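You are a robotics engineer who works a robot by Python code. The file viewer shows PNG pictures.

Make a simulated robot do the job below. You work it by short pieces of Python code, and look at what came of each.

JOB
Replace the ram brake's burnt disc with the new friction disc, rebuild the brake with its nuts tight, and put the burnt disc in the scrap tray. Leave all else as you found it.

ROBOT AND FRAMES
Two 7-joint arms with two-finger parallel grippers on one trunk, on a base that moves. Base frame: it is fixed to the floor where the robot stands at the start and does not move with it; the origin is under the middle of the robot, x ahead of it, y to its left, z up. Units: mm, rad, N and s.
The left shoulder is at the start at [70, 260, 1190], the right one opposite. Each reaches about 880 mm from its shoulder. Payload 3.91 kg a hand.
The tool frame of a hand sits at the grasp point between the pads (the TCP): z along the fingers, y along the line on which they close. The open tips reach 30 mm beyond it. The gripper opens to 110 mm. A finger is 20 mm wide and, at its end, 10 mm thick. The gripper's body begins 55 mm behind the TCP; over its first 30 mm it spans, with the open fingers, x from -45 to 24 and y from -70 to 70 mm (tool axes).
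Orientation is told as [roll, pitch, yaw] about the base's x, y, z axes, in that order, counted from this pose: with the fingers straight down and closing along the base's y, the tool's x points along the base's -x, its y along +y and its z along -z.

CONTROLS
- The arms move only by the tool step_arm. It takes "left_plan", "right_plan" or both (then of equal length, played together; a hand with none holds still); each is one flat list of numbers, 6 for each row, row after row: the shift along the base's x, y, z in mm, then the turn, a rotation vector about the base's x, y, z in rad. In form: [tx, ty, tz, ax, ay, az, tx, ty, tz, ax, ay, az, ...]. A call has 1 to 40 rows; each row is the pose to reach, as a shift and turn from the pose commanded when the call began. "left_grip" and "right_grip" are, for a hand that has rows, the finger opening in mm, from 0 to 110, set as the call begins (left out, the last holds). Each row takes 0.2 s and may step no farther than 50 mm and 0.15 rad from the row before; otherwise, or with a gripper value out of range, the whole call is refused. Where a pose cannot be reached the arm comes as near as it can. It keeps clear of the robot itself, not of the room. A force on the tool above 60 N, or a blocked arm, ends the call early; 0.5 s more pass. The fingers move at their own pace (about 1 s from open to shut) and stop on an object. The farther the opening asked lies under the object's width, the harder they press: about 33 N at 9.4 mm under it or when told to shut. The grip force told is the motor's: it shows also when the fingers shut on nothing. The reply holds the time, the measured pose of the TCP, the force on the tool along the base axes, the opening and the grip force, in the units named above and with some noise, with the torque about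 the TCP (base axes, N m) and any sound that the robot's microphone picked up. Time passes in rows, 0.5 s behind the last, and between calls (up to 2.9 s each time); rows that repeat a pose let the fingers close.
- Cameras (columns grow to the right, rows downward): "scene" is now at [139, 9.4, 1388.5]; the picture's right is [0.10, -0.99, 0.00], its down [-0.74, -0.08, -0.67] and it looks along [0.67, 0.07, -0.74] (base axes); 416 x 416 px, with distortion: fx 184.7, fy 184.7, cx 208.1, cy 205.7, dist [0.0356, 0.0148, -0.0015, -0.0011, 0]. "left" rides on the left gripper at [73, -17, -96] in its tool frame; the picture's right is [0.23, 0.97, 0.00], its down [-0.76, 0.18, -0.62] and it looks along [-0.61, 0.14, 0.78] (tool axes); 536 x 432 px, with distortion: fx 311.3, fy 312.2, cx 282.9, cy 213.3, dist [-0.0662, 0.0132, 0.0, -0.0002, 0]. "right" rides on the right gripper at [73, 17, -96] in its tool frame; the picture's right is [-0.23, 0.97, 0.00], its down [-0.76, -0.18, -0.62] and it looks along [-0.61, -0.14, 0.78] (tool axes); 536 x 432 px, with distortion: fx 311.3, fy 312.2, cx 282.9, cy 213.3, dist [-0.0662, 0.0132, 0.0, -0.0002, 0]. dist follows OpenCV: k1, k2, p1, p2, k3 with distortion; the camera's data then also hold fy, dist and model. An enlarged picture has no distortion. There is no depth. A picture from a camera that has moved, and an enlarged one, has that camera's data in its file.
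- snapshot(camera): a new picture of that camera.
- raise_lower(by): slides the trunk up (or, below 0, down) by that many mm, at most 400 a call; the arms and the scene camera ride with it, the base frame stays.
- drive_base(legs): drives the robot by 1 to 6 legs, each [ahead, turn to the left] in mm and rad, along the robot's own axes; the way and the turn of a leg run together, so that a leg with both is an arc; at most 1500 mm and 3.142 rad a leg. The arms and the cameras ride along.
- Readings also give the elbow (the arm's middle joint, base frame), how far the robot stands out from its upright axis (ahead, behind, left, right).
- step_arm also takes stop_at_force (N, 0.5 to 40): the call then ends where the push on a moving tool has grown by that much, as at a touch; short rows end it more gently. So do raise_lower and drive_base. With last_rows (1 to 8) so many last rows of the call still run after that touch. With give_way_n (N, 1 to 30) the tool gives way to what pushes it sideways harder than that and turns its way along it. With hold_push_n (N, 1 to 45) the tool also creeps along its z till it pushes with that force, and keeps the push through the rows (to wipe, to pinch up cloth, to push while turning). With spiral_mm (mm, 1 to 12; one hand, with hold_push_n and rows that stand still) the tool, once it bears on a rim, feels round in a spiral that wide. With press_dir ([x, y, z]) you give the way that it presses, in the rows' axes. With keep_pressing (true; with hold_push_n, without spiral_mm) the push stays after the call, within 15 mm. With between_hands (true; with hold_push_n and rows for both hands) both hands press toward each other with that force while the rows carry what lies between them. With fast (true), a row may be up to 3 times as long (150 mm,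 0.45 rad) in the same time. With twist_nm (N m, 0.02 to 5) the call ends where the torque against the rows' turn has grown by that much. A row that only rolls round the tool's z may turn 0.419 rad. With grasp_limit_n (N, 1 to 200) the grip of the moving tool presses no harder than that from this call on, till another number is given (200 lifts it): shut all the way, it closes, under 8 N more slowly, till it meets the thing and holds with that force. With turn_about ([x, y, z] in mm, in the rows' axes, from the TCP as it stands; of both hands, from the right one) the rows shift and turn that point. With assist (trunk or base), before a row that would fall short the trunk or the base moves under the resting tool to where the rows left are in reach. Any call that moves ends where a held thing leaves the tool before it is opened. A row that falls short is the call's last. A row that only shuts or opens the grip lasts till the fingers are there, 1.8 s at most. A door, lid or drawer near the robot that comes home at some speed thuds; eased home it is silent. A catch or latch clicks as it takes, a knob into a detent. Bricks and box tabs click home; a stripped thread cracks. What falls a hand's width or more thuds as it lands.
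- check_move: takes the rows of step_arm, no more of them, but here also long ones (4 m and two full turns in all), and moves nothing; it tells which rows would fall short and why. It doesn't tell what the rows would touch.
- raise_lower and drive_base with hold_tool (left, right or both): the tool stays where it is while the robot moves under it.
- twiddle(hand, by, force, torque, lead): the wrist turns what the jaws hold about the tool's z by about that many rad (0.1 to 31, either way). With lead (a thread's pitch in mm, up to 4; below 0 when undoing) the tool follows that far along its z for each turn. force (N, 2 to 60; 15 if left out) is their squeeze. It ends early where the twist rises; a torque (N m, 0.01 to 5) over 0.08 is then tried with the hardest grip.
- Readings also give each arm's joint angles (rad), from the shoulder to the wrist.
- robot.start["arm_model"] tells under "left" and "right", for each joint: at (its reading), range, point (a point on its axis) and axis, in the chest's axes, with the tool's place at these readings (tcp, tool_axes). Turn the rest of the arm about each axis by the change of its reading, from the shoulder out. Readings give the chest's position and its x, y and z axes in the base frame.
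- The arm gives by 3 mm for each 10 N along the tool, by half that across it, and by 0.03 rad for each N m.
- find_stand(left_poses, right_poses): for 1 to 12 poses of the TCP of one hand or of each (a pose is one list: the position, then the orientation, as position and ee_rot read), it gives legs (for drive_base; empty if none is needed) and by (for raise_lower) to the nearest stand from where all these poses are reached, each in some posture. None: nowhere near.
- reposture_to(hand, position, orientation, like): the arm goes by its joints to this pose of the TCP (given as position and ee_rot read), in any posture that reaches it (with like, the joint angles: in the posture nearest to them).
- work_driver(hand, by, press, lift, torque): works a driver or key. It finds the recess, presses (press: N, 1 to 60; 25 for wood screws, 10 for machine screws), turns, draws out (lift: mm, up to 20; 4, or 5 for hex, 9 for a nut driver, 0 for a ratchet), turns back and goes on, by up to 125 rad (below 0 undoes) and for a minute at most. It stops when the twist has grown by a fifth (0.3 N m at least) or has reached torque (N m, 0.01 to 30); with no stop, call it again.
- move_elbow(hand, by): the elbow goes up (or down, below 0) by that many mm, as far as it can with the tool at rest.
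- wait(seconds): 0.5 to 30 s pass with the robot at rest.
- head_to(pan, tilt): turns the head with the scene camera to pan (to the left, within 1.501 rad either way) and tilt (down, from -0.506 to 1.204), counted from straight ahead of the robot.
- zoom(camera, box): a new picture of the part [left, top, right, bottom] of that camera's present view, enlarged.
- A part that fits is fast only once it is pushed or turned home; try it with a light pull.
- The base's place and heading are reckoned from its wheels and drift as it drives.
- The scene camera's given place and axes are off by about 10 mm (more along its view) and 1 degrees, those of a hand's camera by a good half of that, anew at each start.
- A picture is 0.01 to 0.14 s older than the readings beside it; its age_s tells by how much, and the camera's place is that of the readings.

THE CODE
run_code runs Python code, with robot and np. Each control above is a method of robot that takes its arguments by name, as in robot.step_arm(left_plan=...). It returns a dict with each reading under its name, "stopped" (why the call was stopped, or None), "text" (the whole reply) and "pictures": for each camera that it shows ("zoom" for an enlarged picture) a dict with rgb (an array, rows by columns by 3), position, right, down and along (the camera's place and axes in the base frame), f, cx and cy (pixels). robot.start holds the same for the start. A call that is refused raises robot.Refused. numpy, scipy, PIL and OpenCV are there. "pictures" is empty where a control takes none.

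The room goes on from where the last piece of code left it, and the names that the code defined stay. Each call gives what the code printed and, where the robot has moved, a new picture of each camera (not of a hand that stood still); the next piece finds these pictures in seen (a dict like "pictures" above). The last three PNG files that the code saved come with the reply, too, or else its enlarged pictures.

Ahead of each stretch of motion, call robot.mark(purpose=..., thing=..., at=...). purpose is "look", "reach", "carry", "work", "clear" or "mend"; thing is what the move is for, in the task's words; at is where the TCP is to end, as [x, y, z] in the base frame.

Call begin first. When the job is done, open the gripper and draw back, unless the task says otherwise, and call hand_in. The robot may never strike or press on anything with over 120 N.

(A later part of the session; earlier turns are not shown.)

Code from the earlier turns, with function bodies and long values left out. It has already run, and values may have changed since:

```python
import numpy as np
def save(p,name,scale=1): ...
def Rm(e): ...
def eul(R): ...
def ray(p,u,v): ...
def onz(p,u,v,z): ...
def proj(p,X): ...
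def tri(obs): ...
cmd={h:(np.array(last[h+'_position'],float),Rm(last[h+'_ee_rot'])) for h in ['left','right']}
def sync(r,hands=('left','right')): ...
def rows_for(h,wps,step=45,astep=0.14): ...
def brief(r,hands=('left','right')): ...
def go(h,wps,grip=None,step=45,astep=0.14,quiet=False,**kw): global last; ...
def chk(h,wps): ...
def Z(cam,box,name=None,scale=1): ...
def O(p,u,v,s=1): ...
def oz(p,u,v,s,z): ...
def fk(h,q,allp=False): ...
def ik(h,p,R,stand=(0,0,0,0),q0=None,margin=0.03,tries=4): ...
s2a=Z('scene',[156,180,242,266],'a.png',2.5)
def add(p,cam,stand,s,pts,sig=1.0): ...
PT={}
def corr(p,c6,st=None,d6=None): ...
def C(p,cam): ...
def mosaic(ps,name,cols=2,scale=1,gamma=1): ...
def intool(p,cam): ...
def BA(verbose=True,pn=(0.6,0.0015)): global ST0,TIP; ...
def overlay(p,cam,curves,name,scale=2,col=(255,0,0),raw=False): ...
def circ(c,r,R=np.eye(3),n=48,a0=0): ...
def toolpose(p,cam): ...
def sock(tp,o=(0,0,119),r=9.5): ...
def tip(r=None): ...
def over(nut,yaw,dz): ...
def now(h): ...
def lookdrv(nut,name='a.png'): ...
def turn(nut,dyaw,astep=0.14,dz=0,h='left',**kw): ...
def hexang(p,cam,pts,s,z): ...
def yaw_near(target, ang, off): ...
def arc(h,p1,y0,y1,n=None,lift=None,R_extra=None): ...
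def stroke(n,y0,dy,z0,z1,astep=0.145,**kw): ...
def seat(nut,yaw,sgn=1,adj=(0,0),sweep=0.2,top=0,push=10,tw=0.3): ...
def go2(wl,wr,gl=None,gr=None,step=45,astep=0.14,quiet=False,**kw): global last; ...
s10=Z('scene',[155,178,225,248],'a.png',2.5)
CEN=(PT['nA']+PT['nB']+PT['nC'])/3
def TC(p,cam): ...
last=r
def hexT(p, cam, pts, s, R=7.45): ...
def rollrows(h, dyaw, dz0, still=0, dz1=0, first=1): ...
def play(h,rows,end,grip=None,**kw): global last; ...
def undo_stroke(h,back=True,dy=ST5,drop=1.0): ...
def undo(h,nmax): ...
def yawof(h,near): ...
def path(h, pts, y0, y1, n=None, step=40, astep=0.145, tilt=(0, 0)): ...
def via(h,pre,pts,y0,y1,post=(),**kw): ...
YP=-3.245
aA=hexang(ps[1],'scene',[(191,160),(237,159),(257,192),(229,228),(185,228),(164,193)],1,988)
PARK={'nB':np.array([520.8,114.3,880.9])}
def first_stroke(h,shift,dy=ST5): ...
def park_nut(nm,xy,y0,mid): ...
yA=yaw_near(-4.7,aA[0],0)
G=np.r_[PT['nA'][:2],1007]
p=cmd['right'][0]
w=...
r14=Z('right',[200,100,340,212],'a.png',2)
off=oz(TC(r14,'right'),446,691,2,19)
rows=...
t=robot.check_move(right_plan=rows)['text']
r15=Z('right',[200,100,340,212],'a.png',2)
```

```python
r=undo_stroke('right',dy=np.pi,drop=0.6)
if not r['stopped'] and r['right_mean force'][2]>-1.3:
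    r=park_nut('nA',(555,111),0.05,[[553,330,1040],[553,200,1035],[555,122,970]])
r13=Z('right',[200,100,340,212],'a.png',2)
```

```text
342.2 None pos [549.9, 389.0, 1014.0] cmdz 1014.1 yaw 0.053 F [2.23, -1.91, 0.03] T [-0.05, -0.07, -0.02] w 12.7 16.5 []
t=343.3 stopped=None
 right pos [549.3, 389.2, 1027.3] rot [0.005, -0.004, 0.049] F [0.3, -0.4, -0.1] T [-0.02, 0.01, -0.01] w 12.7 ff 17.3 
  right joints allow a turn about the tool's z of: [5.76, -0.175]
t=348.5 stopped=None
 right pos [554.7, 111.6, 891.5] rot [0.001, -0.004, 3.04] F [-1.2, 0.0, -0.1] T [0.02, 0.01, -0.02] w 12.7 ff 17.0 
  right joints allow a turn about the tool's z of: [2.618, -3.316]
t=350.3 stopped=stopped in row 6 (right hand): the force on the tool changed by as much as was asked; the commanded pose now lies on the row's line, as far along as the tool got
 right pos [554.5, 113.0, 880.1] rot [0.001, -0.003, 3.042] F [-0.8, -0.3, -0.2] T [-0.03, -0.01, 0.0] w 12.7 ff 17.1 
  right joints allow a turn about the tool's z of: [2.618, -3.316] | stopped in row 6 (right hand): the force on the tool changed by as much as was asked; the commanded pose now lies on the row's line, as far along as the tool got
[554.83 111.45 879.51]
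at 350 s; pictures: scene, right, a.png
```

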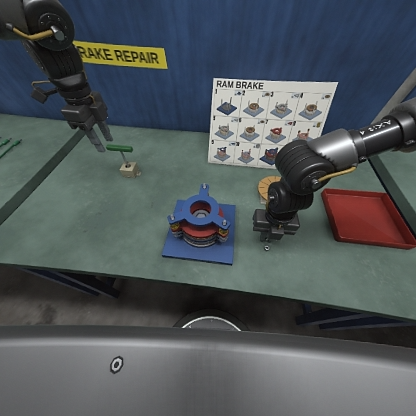

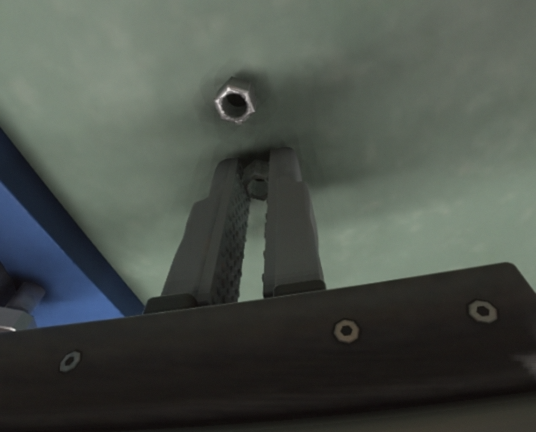

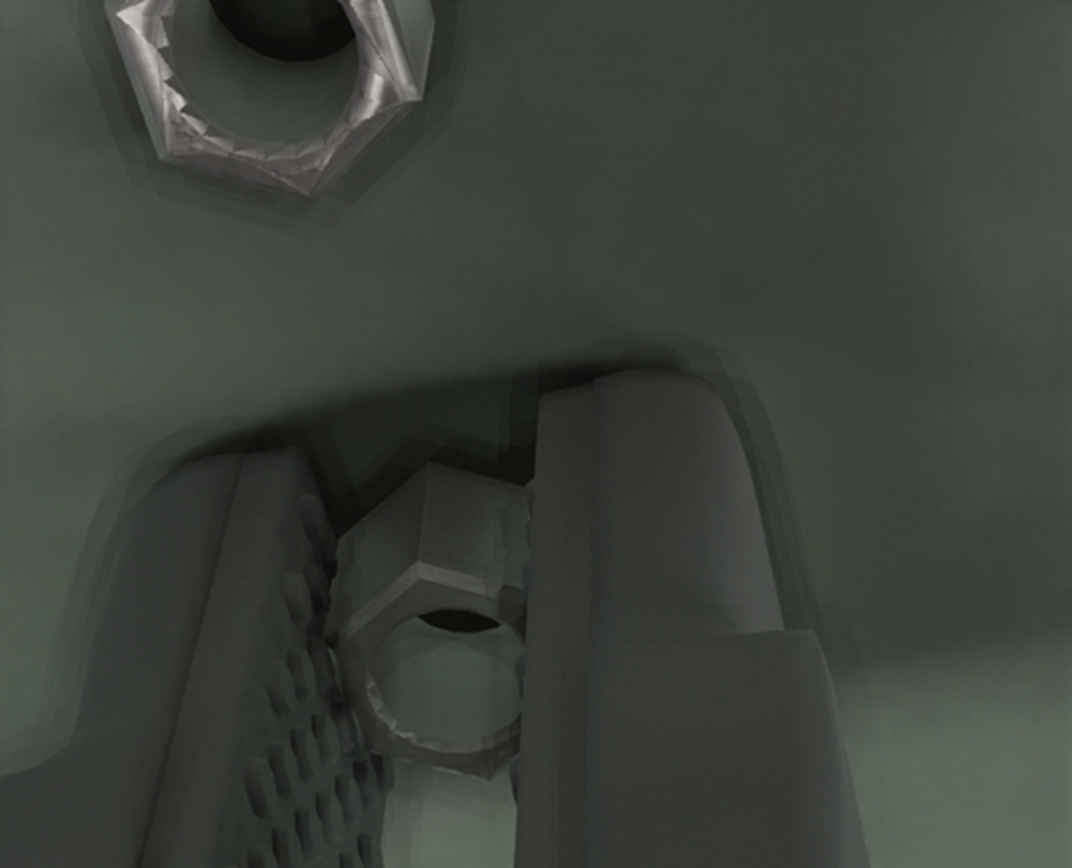

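```python
cs=C(s10,'scene')
X,e=tri([O(cs,392,733,2.5),O(C(r15,'right'),225,207,2),O(C(s2a,'scene'),305,569,2.5)]); print(X,e,np.linalg.norm((X-CEN)[:2]))
def zat(p,u,v,s,xy):
    o,d=ray(*O(p,u,v,s)); t=((np.array(xy[:2])-o[:2])@d[:2])/(d[:2]@d[:2]); return (o+t*d)[2]
print('spider bottom',zat(cs,444,620,2.5,[550.73,355.77]))
print('red bottom',zat(cs,397,760,2.5,X))
for u,v in [(515,450),(836,455),(675,321),(675,587)]: print('in',np.linalg.norm((oz(cs,u,v,2.5,973.5)-CEN)[:2]))
for u,v in [(397,460),(955,460),(675,690)]: print('out',np.linalg.norm((oz(cs,u,v,2.5,973.5)-CEN)[:2]))
s16=Z('scene',[165,205,215,255],'a.png',2.5)
```

```text
[545.39 369.2  931.85] [0.2, 0.4, 0.3] 65.60059690079102
spider bottom 964.2586971984051
red bottom 921.0982234825308
in 29.62610860844921
in 30.167859061687157
in 30.414558752344014
in 30.188753761611235
out 51.486800545922456
out 52.250991203209544
out 51.51653846006669
at 350 s; pictures: a.png
```

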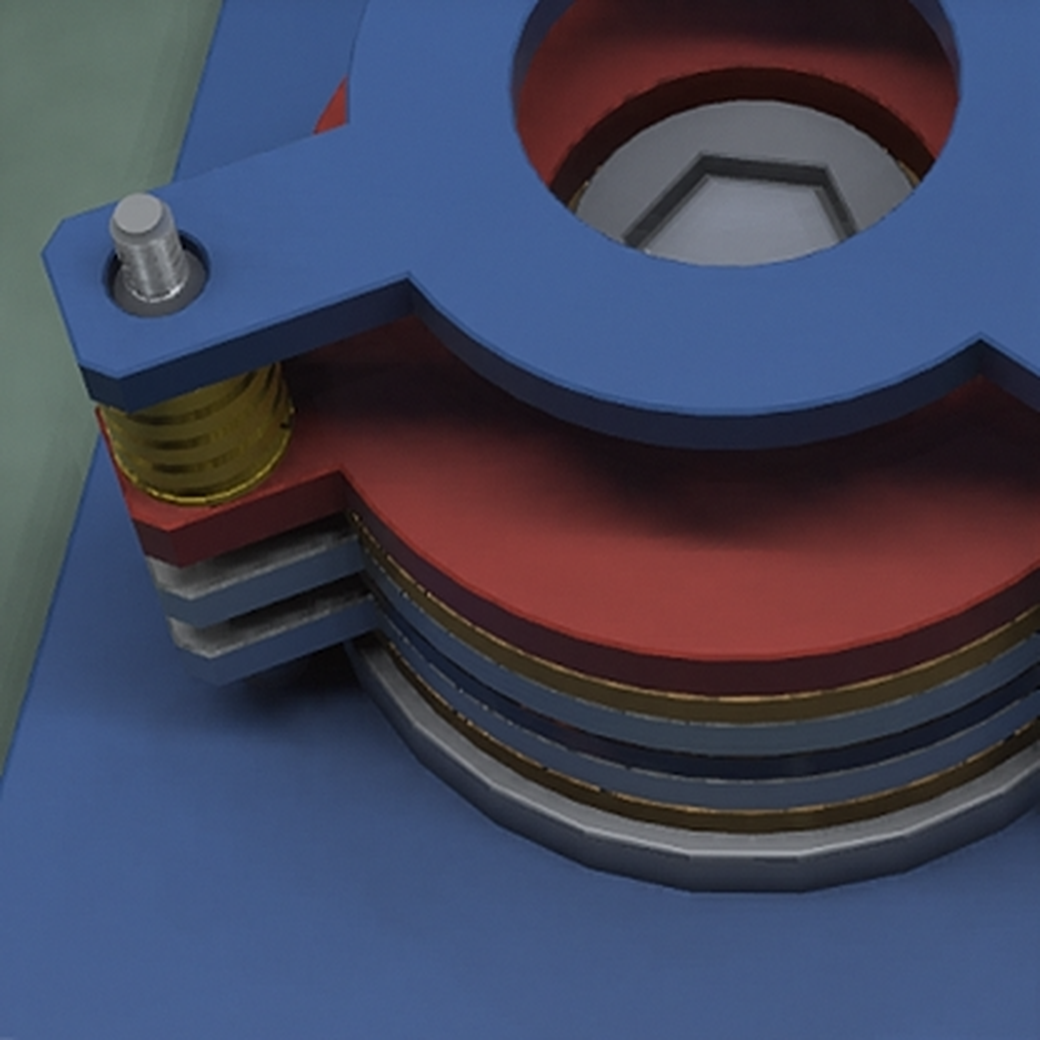

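```python
YS=-2.199
GS=np.array([CEN[0],CEN[1],995.3])
robot.mark(purpose='reach',thing='spider (blue top plate)',at=GS.tolist())
p=cmd['right'][0]
wl=path('left',[[690,480,1075],[595,335,1060],GS+[0,0,30]],-1.671,YS,n=13)
r=go2(wl,[(p,None),(p,None),(p+[0,0,30],None),([545,70,1030],None,25)],gl=110,gr=36,astep=0.1499)
l17=Z('left',[60,0,480,300],'a.png',2)
```

```text
t=353.6 stopped=None
 left pos [583.8, 314.0, 1025.9] rot [-0.005, -0.006, -2.201] F [1.1, 0.5, 0.4] T [-0.01, -0.02, -0.01] w 109.9 ff 0.0
 right pos [543.0, 71.5, 1030.3] rot [0.001, -0.003, 3.042] F [-0.4, 0.0, 0.2] T [0.0, 0.0, -0.02] w 36.2 ff 0.1 
  left joints allow a turn about the tool's z of: [4.363, -1.745] | right joints allow a turn about the tool's z of: [2.618, -3.316]
at 354 s; pictures: scene, right, left, a.png
```

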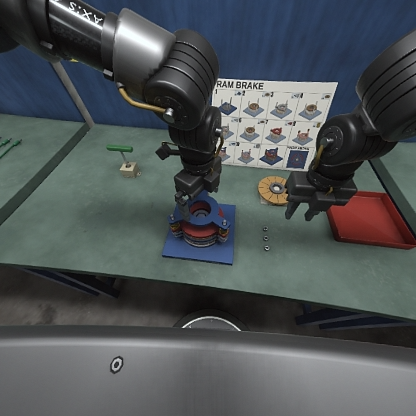

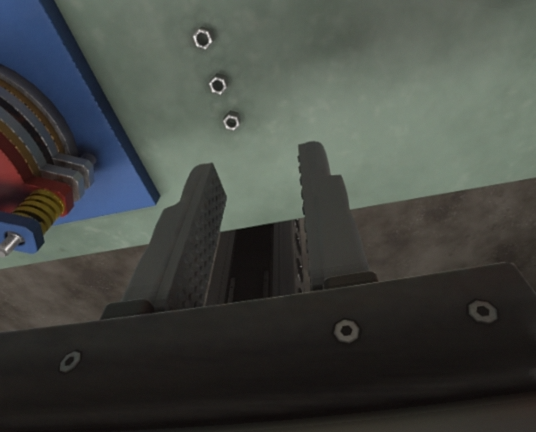

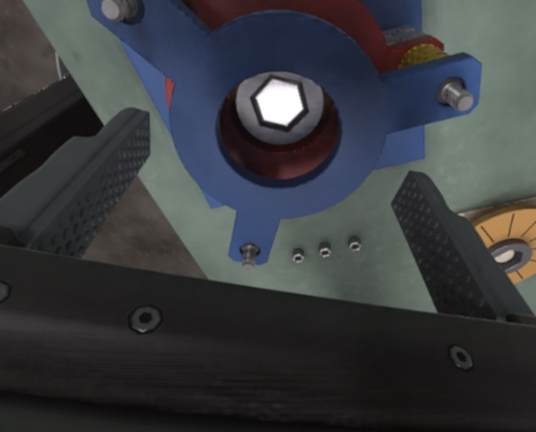

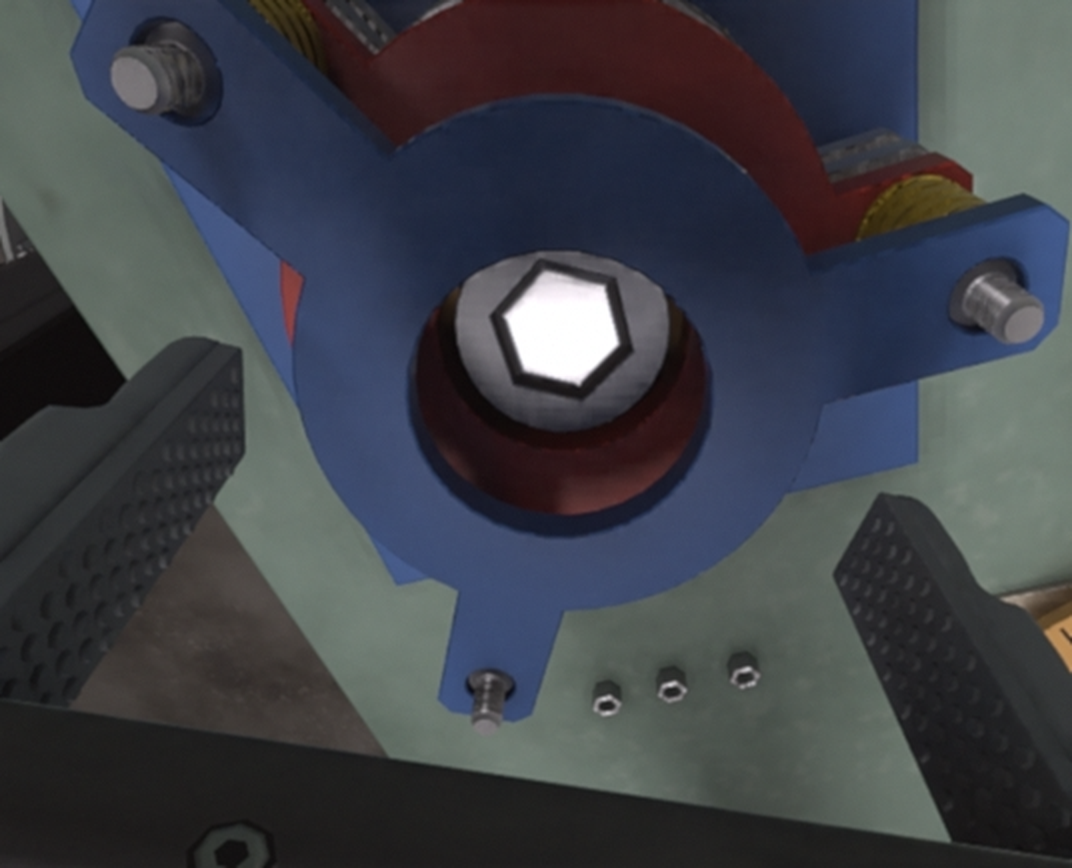

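```python
def locate(p,cam,pts,s):
    # TCP position from known points, with the read orientation
    q=C(p,cam); A=np.zeros((3,3));b=np.zeros(3);rs=[]
    for n,(u,v) in pts.items():
        X=PT[n] if isinstance(n,str) else np.array(n); o,d=ray(*O(q,u,v,s)); M=np.eye(3)-np.outer(d,d); A+=M; b+=M@X; rs.append((X,M))
    o2=np.linalg.solve(A,b); tp=toolpose(p,cam)
    print('resid',[round(float(np.linalg.norm(M@(X-o2))),1) for X,M in rs],'read',tp[0],'rot',eul(tp[1])*1000)
    return tp[0]+o2-q['position']
T=locate(l17,'left',dict(nA=(135,82),nC=(1022,322),nB=(486,722),bBR=(918,462),bFR=(396,584)),2); print(T,cmd['left'][0])
```

```text
resid [0.4, 0.7, 0.6, 0.6, 1.2] read [ 583.98  313.49 1025.03] rot [   -2.03    -6.35 -2199.78]
[ 584.14  312.6  1025.61] [ 582.71  315.25 1025.3 ]
at 354 s; pictures: none, as the robot has not moved
```

```python
cmd['left']=(np.array([583.9,313.3,1025.5]),Rm([-0.002,-0.003,YS]))
r=go('left',[(GS+[0,0,15],[0,0,YS]),(GS,None,5)],stop_at_force=5)
l18=Z('left',[60,0,480,300],'a.png',2)
```

```text
t=355.3 stopped=None
 left pos [583.7, 315.1, 997.4] rot [0.003, -0.001, -2.2] F [0.0, -0.3, 0.7] T [-0.02, 0.03, -0.01] w 109.9 ff 0.0 
  left joints allow a turn about the tool's z of: [4.363, -1.745]
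at 355 s; pictures: scene, left, a.png
```

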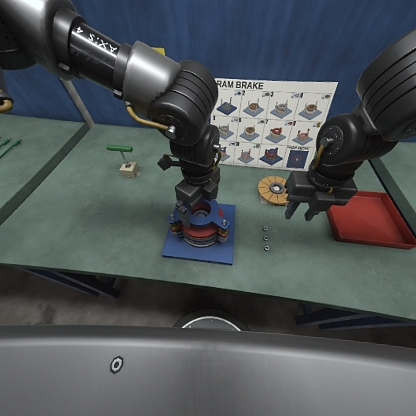

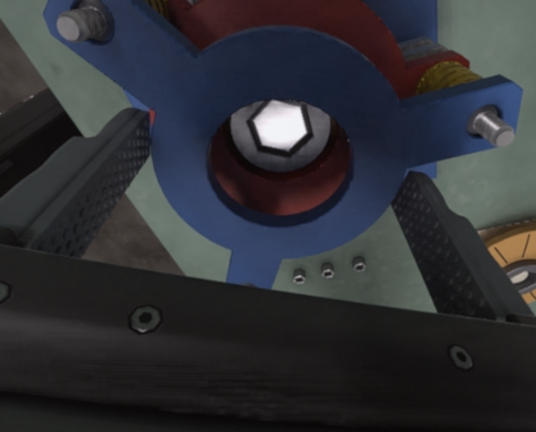

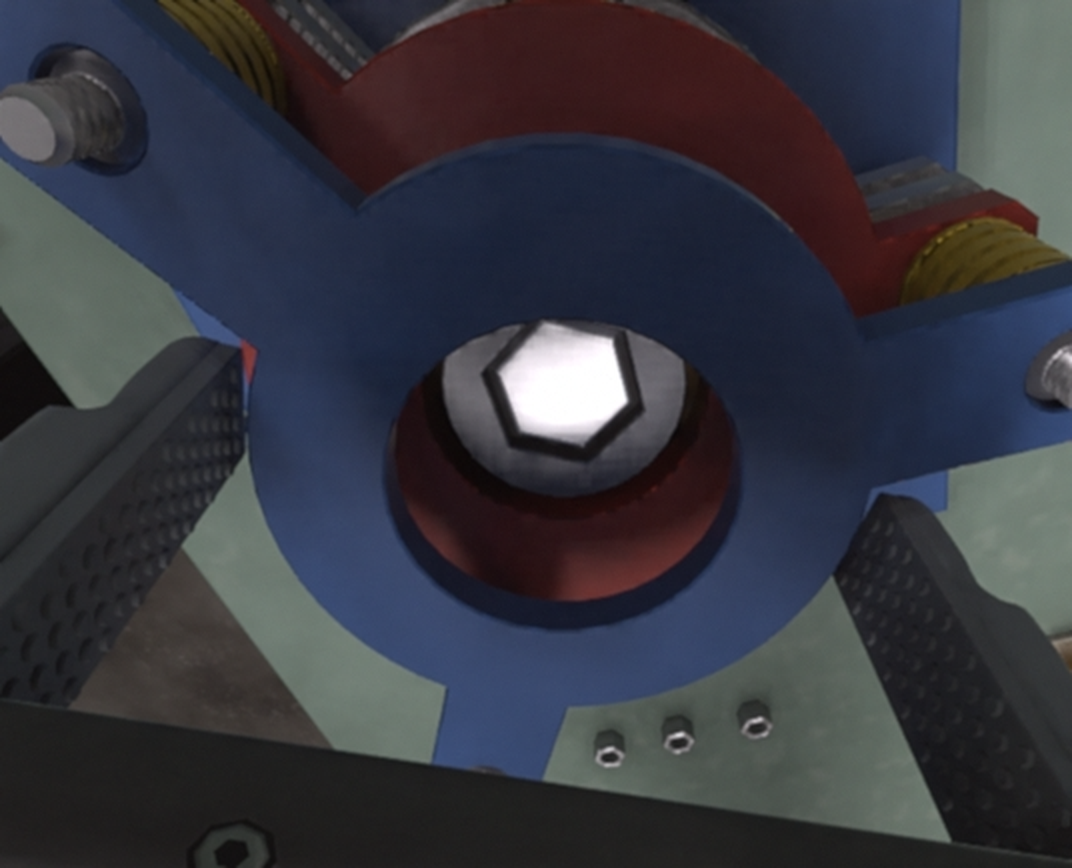

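```python
print(toolpose(l18,'left')[0])
r=go('left',[(GS,None)],grip=0,grasp_limit_n=200)
robot.mark(purpose='carry',thing='spider off the studs',at=(GS+[0,0,40]).tolist())
r=go('left',[(GS+[0,0,12],None,4),(GS+[0,0,40],None,7),(GS+[0,0,40],None),(GS+[0,0,40],None)],stop_at_force=15); print(r.get('left_mean force'))
l19=Z('left',[0,0,536,300],'a.png',2)
```

```text
[583.06 315.83 996.64]
t=356.5 stopped=None
 left pos [583.6, 315.3, 997.4] rot [0.001, -0.001, -2.2] F [-0.5, 0.9, 0.0] T [0.02, 0.01, -0.05] w 103.5 ff 33.0 
  left joints allow a turn about the tool's z of: [4.363, -1.745]
t=358.9 stopped=None
 left pos [584.4, 315.2, 1035.2] rot [0.001, -0.001, -2.199] F [-0.3, -0.6, -5.9] T [0.02, 0.01, 0.01] w 103.5 ff 33.2 
  left joints allow a turn about the tool's z of: [4.363, -1.745]
[-0.22, -0.27, -6.23]
at 359 s; pictures: scene, left, a.png
```

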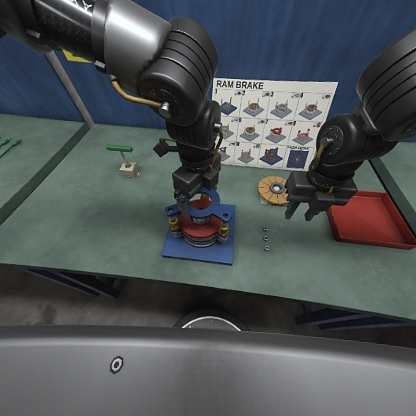

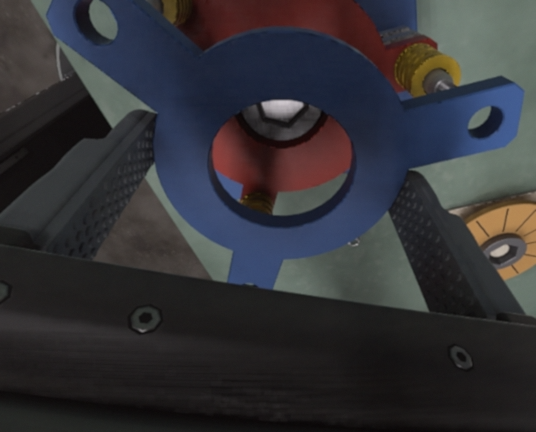

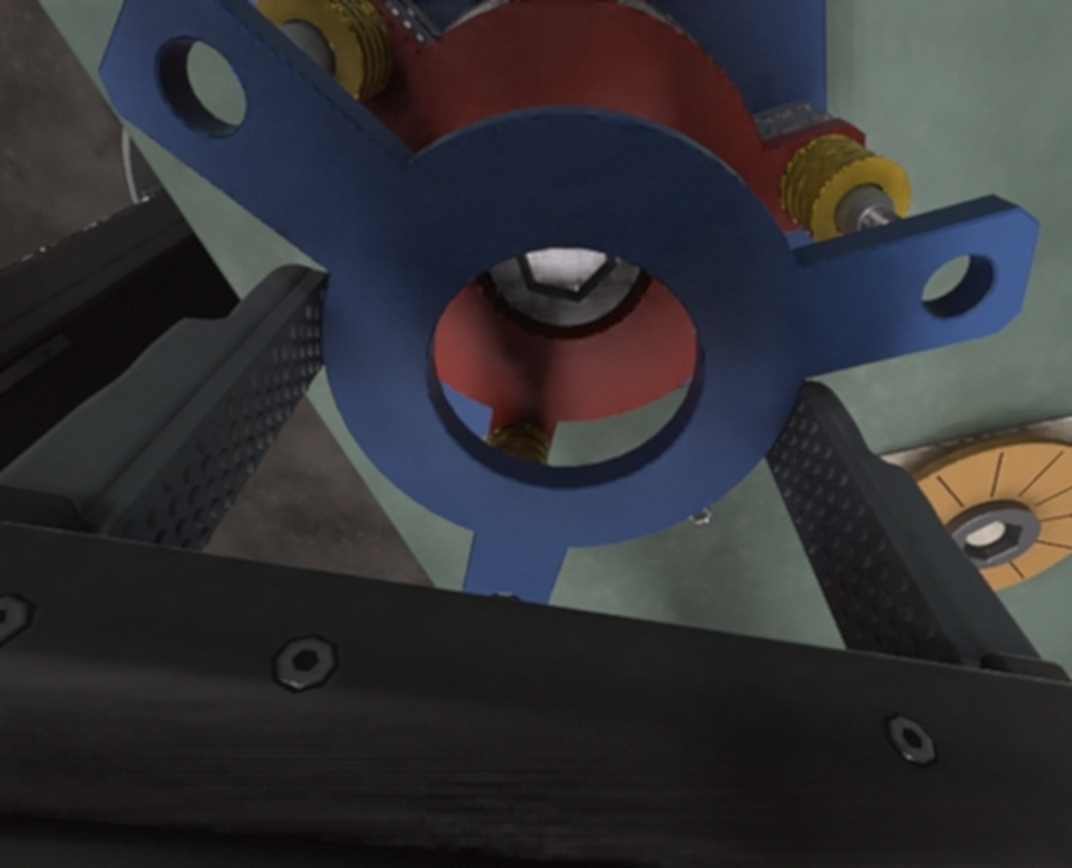

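```python
PSP=np.array([600,700.])
robot.mark(purpose='carry',thing='spider to the bench',at=[600,700,883])
cmd['right']=(np.array([544.3,70.7,1030.1]),Rm([0,0,YP]))
GB=np.r_[PT['nB'][:2],971]
p=cmd['right'][0]
wl=path('left',[[586,420,1042],[594,560,1025],[600,680,950],[600,700,895]],YS,YS,n=18)
wr=[(p,None)]*7+path('right',[[538,200,1050],GB+[0,0,62]],YP,YP,n=11)
r=go2(wl,wr,gr=38)
r=go('left',[([600,700,878],None,3)],stop_at_force=5)
r20=Z('right',[170,70,370,230],'a.png',2)
```

```text
t=363.1 stopped=None
 left pos [599.7, 701.1, 894.0] rot [0.002, -0.001, -2.199] F [-0.4, 0.2, -7.0] T [0.0, 0.02, 0.03] w 103.5 ff 32.5
 right pos [535.7, 248.0, 1033.4] rot [-0.001, -0.005, 3.042] F [0.2, 0.8, -0.1] T [0.01, 0.04, 0.02] w 38.0 ff 0.0 
  left joints allow a turn about the tool's z of: [3.316, -2.618] | right joints allow a turn about the tool's z of: [2.443, -3.665]
t=365.0 stopped=stopped in row 6 (left hand): the force on the tool changed by as much as was asked; the commanded pose now lies on the row's line, as far along as the tool got
 left pos [600.4, 699.7, 880.8] rot [0.002, -0.003, -2.199] F [0.4, 1.4, -6.9] T [0.0, -0.03, -0.01] w 103.5 ff 32.9 
  left joints allow a turn about the tool's z of: [3.316, -2.618] | stopped in row 6 (left hand): the force on the tool changed by as much as was asked; the commanded pose now lies on the row's line, as far along as the tool got
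at 365 s; pictures: scene, right, left, a.png
```

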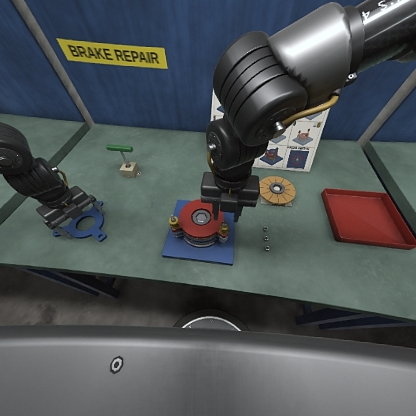

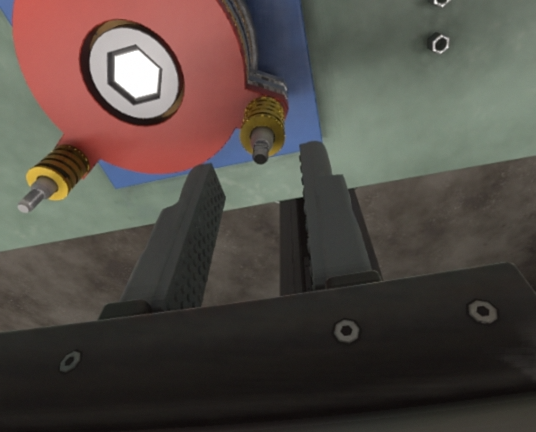

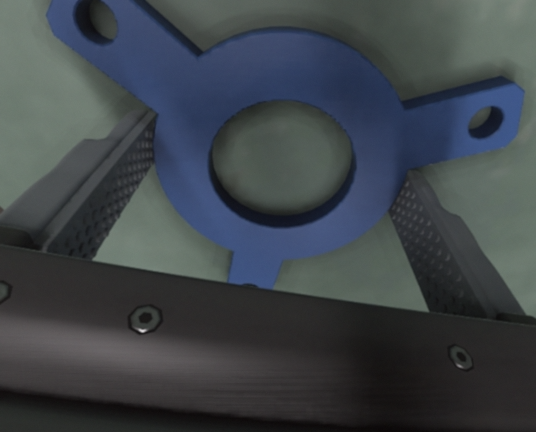

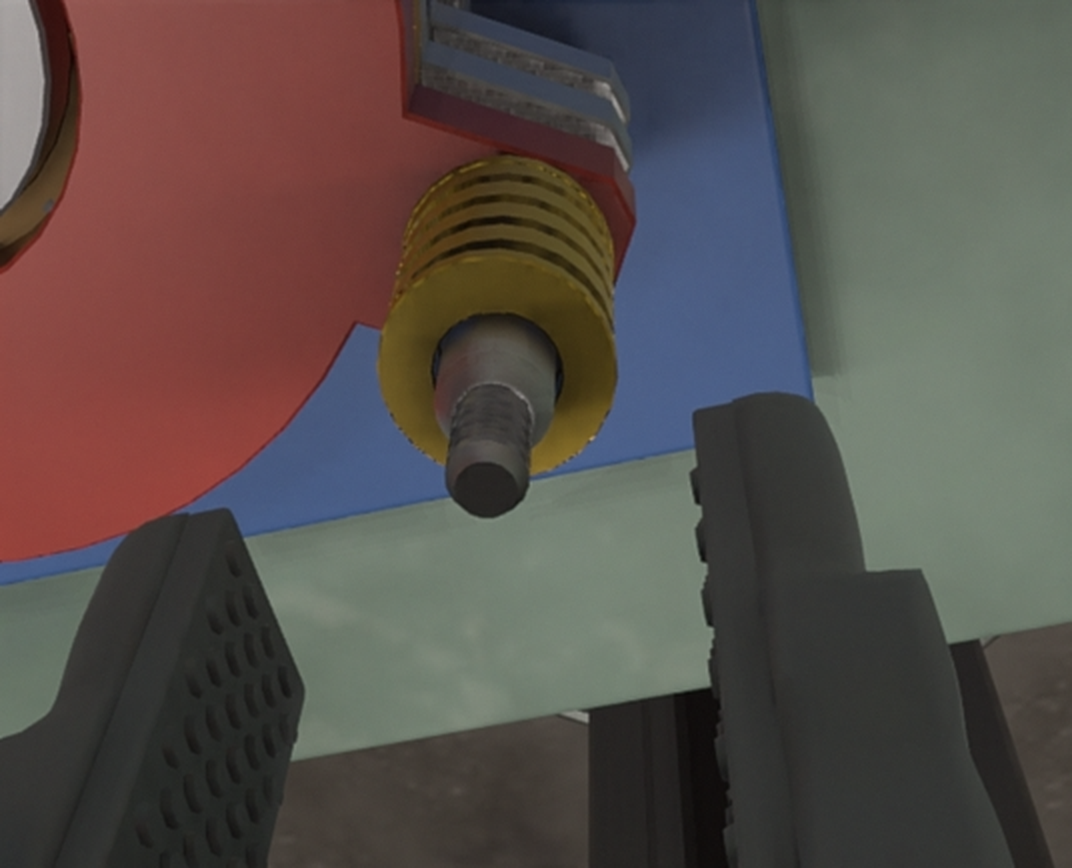

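```python
print(oz(TC(r20,'right'),488,488,2,45.3), oz(TC(r20,'right'),497,365,2,69), toolpose(r20,'right')[0], now('left')[0])
o_=oz(TC(r20,'right'),488,488,2,45.3); act=PT['nB']-cmd['right'][1]@o_; print(act,cmd['right'][0])
cmd['right']=(np.r_[(act[:2]+np.array([535.7,248.0]))/2,1033.2],cmd['right'][1])
cmd['left']=(np.array([600,700.2,881.5]),Rm([0,0,YS]))
robot.mark(purpose='reach',thing='front right spring',at=GB.tolist())
r=go2([([600,700.2,880],None)],[(GB+[0,0,40],None),(GB,None,14),(GB,None)])
print(r.get('left_mean force'))
```

```text
[-1.11 -1.11 45.3 ] [ 0.27 -1.03 69.  ] [ 536.37  250.65 1032.1 ] [599.67 700.7  881.68]
[ 536.58  249.21 1033.02] [ 535.58  250.43 1033.  ]
t=366.4 stopped=None
 left pos [600.6, 699.2, 880.6] rot [0.001, -0.001, -2.199] F [-0.8, 1.0, -2.0] T [-0.1, -0.31, -0.04] w 103.5 ff 33.0
 right pos [536.1, 251.9, 970.3] rot [-0.001, -0.004, 3.042] F [0.0, 0.2, 0.4] T [0.0, 0.0, 0.01] w 38.0 ff 0.1 
  left joints allow a turn about the tool's z of: [3.316, -2.618] | right joints allow a turn about the tool's z of: [2.443, -3.665]
None
at 366 s; pictures: scene, right
```

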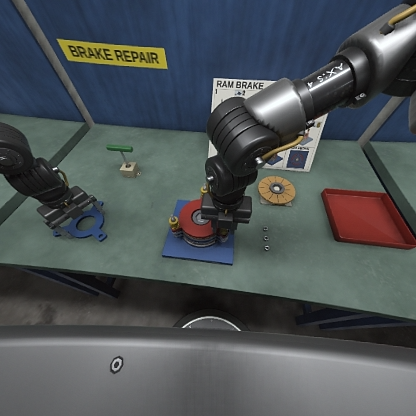

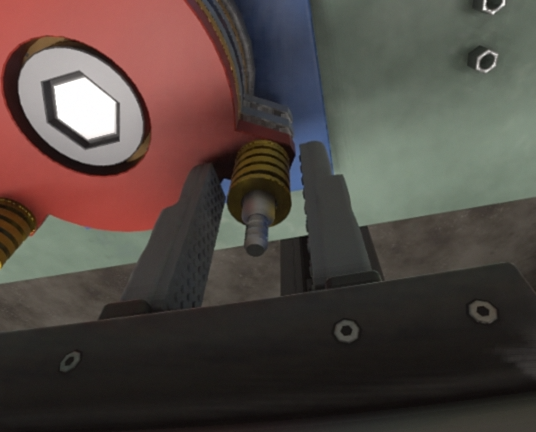

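```python
YLA=1.987-np.pi
PARK['spider']=np.array([600,700.2,881.0])
robot.mark(purpose='carry',thing='front right spring to the bench',at=[525,45,888])
pl=cmd['left'][0]
r=go2([(pl,None)]*3,[(GB,None)]*3,gl=110,gr=0,grasp_limit_n=18)
GA=np.r_[PT['nA'][:2],971]
wl=via('left',[(pl+[0,0,8],None),(pl+[0,0,30],None)],[[590,660,990],[565,540,1045]],YS,YS+0.7,n=18)
wr=via('right',[(GB+[0,0,30],None,8),(GB+[0,0,66],None,9)],[[532,190,1040],[526,65,970],[525,45,898]],YP,YP,n=11)
r=go2(wl,wr)
r=go('right',[([525,45,884],None,3)],stop_at_force=3)
r21=Z('right',[170,90,370,250],'a.png',2)
```

```text
t=368.4 stopped=None
 left pos [601.2, 700.6, 881.1] rot [0.001, -0.003, -2.199] F [0.6, 1.3, -0.2] T [0.01, 0.01, 0.0] w 110.0 ff 0.0
 right pos [535.5, 252.4, 969.6] rot [0.004, -0.006, 3.041] F [-0.2, -2.9, 1.1] T [0.01, 0.04, 0.05] w 24.1 ff 15.5 
  left joints allow a turn about the tool's z of: [3.316, -2.618] | right joints allow a turn about the tool's z of: [2.443, -3.665]
t=372.9 stopped=None
 left pos [565.1, 540.4, 1043.5] rot [0.003, 0.004, -1.5] F [-0.1, -0.1, -0.7] T [0.02, -0.02, 0.01] w 110.0 ff 0.1
 right pos [524.1, 43.9, 897.6] rot [0.004, -0.006, 3.041] F [-0.3, 0.0, -1.1] T [-0.02, -0.02, 0.02] w 24.1 ff 16.7 
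  left joints allow a turn about the tool's z of: [4.538, -1.222] | right joints allow a turn about the tool's z of: [2.618, -3.142]
t=374.8 stopped=stopped in row 5 (right hand): the force on the tool changed by as much as was asked; the commanded pose now lies on the row's line, as far along as the tool got
 right pos [525.1, 44.4, 883.5] rot [0.004, -0.006, 3.041] F [0.3, 0.5, -0.1] T [0.01, 0.01, -0.02] w 24.1 ff 15.7 
  right joints allow a turn about the tool's z of: [2.793, -3.142] | stopped in row 5 (right hand): the force on the tool changed by as much as was asked; the commanded pose now lies on the row's line, as far along as the tool got
at 375 s; pictures: scene, right, left, a.png
```

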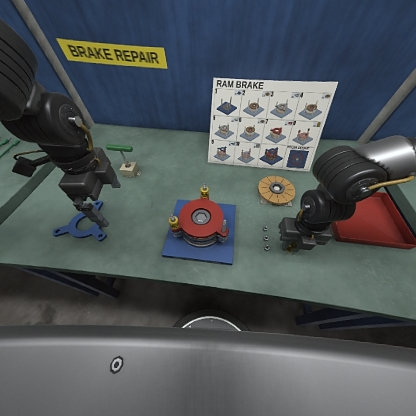

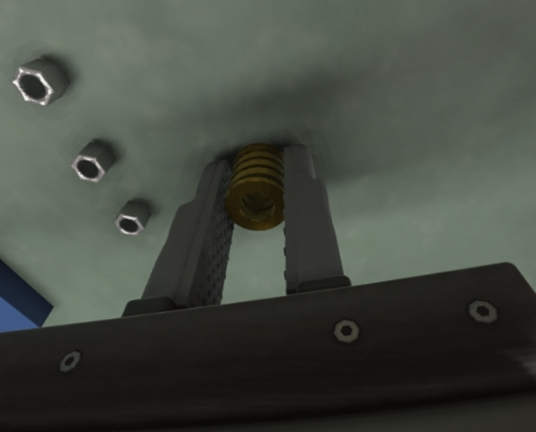

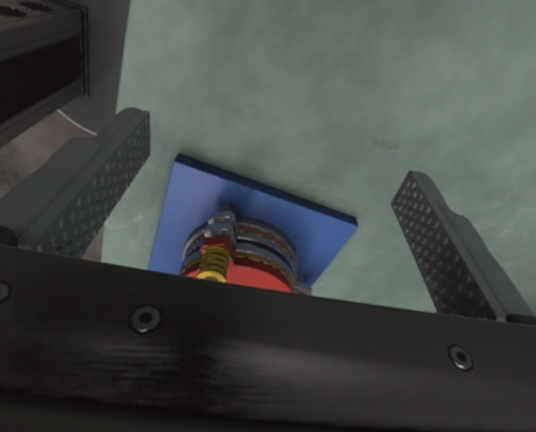

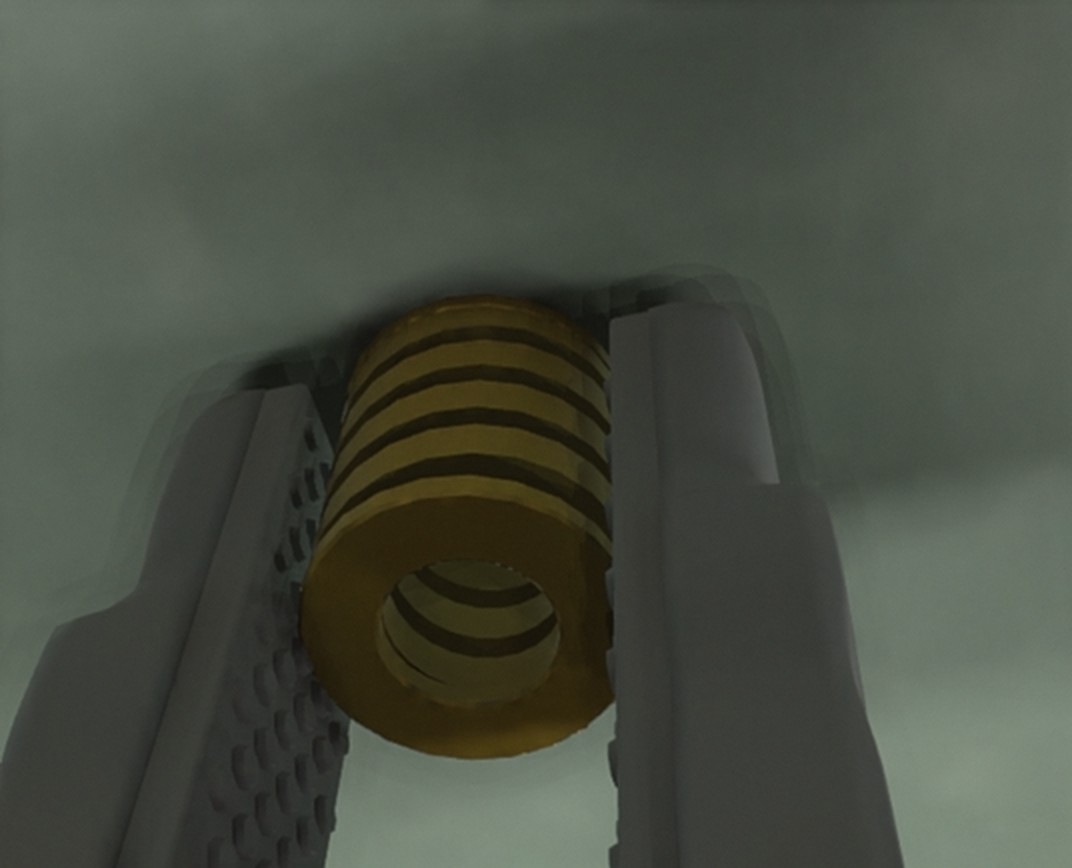

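```python
s22=Z('scene',[160,182,240,262],'b.png',2.5)
PARK['sB']=np.array([525,44.6,884.0])
cmd['right']=(np.array([524.8,44.5,884.0]),Rm([0.003,-0.005,YP]))
robot.mark(purpose='reach',thing='front left spring',at=GA.tolist())
p=cmd['right'][0]
wl=via('left',[],[[553,420,1045],GA+[0,0,60]],YS+0.7,YLA,n=6,post=[(GA+[0,0,30],None),(GA,None,15),(GA,None)])
wr=[(p,None),(p,None),(p+[0,0,40],[0,0,YP],20),([560,80,1030],None,25)]
r=go2(wl,wr,gl=40,gr=38)
l22=Z('left',[170,70,370,230],'a.png',2)
```

```text
t=377.3 stopped=None
 left pos [549.6, 389.0, 969.9] rot [-0.002, 0.006, -1.151] F [-0.5, 0.3, 0.4] T [0.0, 0.0, 0.03] w 49.8 ff 0.0
 right pos [560.2, 82.5, 1029.6] rot [0.0, 0.002, 3.043] F [0.4, 0.4, 0.0] T [0.0, 0.0, 0.04] w 38.3 ff 0.1 
  left joints allow a turn about the tool's z of: [5.411, -0.524] | right joints allow a turn about the tool's z of: [2.618, -3.142]
at 377 s; pictures: scene, right, left, b.png, a.png
```

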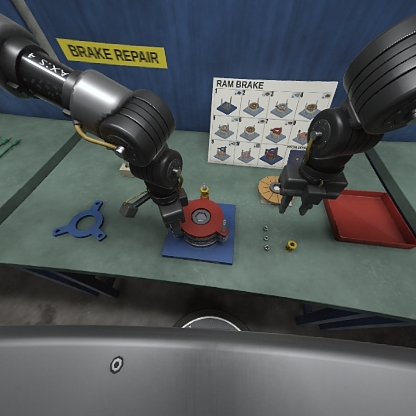

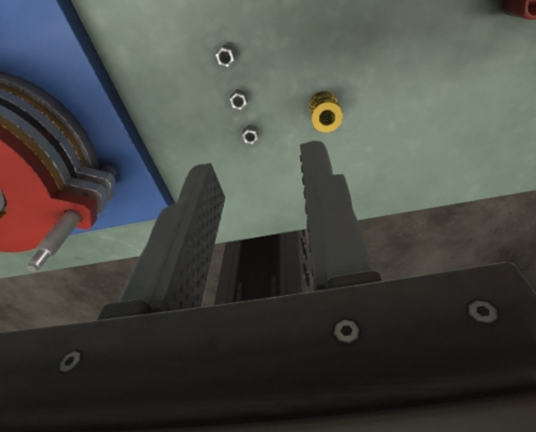

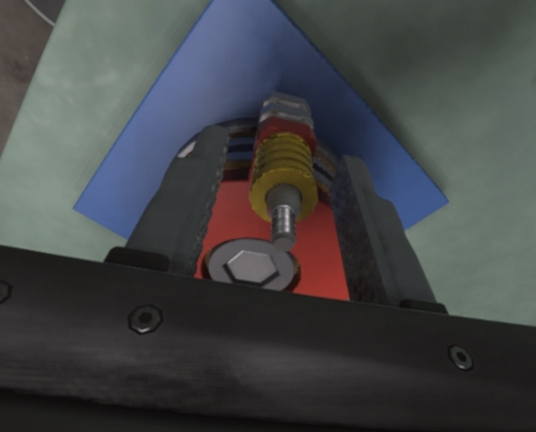

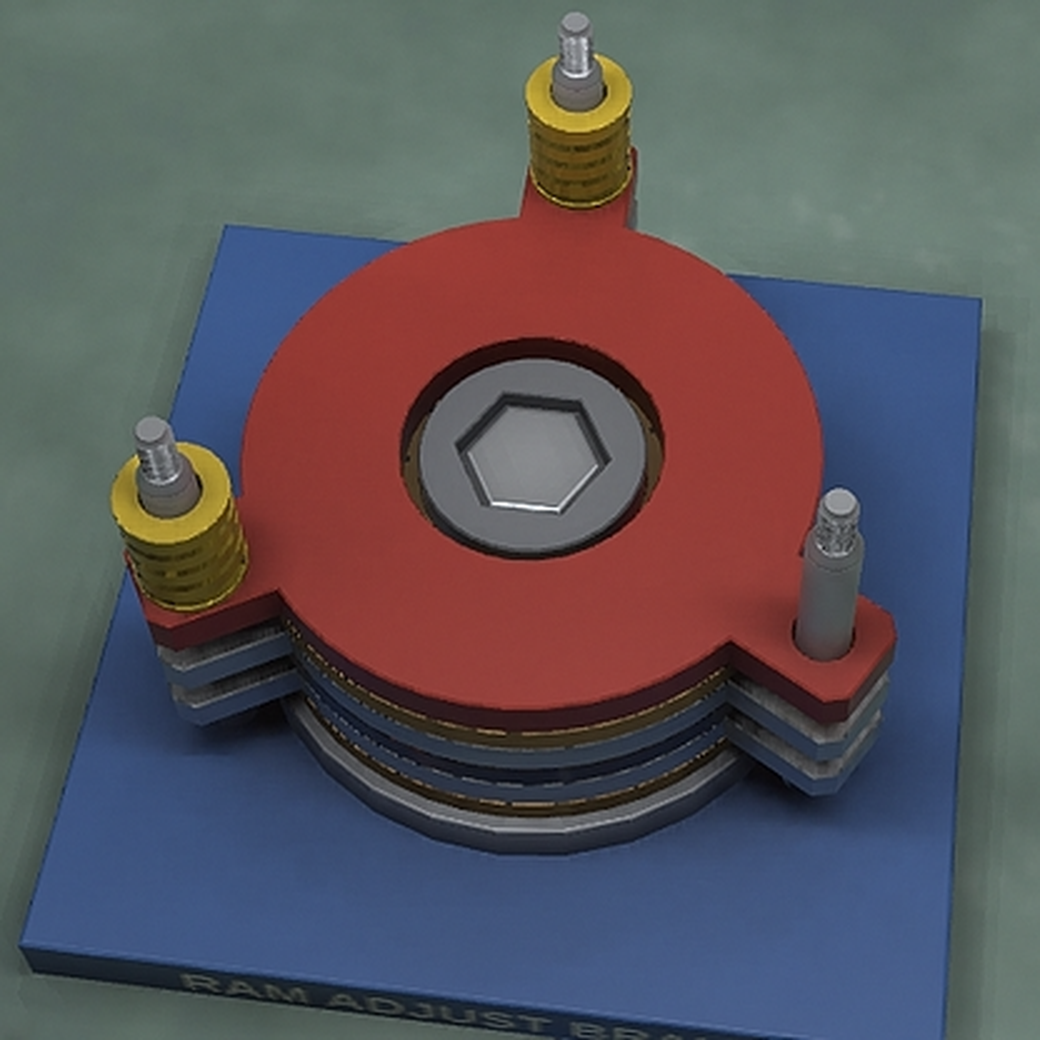

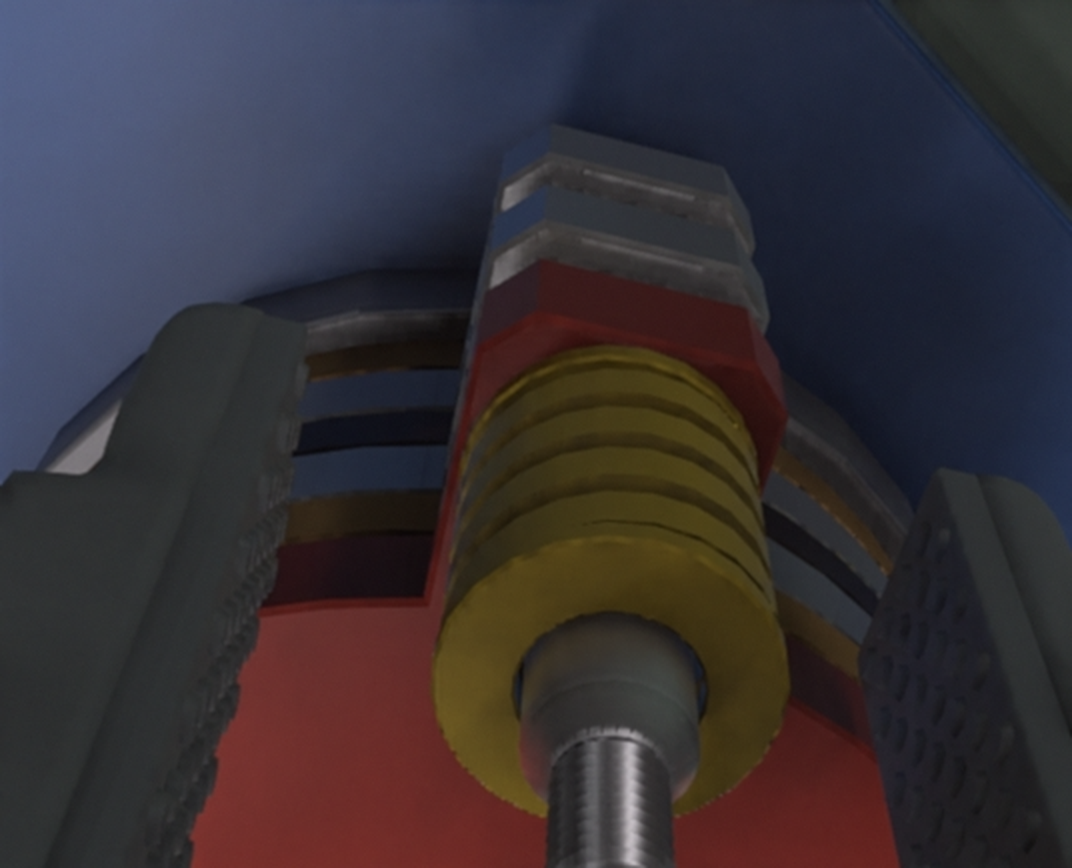

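```python
print(tri([O(C(s22,'scene'),728,640,2.5),O(C(r20,'right'),357,320,2)]), tri([O(C(s22,'scene'),278,589,2.5),O(C(l22,'left'),428,603,2),O(C(r15,'right'),225,207,2)]))
robot.mark(purpose='carry',thing='front left spring to the bench',at=[545,525,885])
r=go('left',[(GA,None)],grip=0,grasp_limit_n=18)
GC=np.r_[PT['nC'][:2],971]
p=cmd['right'][0]
wl=via('left',[(GA+[0,0,30],None,8),(GA+[0,0,66],None,9)],[[548,450,1040],[545,515,970],[545,525,897]],YLA,YLA,n=11)
wr=[(p,None)]*11+path('right',[[620,200,1050],GC+[0,0,62]],YP,YP,n=12)
r=go2(wl,wr)
r=go('left',[([545,525,881],None,3)],stop_at_force=3)
r23=Z('right',[170,70,370,230],'a.png',2)
```

```text
(array([534.42, 271.41, 933.12]), [0.4, 0.4]) (array([544.78, 369.  , 934.54]), [0.4, 0.7, 0.6])
t=378.7 stopped=None
 left pos [549.7, 388.8, 969.7] rot [0.001, 0.008, -1.154] F [-0.8, -0.5, -0.1] T [0.01, 0.01, -0.01] w 24.0 ff 15.7 
  left joints allow a turn about the tool's z of: [5.411, -0.524]
t=383.9 stopped=None
 left pos [546.8, 525.5, 894.1] rot [0.001, 0.006, -1.151] F [0.3, 0.0, -0.7] T [-0.02, 0.02, 0.02] w 24.0 ff 15.9
 right pos [661.4, 307.2, 1031.4] rot [0.0, 0.001, 3.043] F [0.1, -0.9, -0.9] T [-0.02, 0.03, 0.02] w 38.3 ff 0.1 
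  left joints allow a turn about the tool's z of: [5.061, -0.873] | right joints allow a turn about the tool's z of: [2.967, -3.491]
t=385.7 stopped=stopped in row 6 (left hand): the force on the tool changed by as much as was asked; the commanded pose now lies on the row's line, as far along as the tool got
 left pos [545.9, 525.1, 883.6] rot [0.001, 0.006, -1.151] F [-0.5, -0.2, 0.0] T [0.01, -0.03, 0.01] w 24.0 ff 15.1 
  left joints allow a turn about the tool's z of: [5.061, -0.873] | stopped in row 6 (left hand): the force on the tool changed by as much as was asked; the commanded pose now lies on the row's line, as far along as the tool got
at 386 s; pictures: scene, right, left, a.png
```

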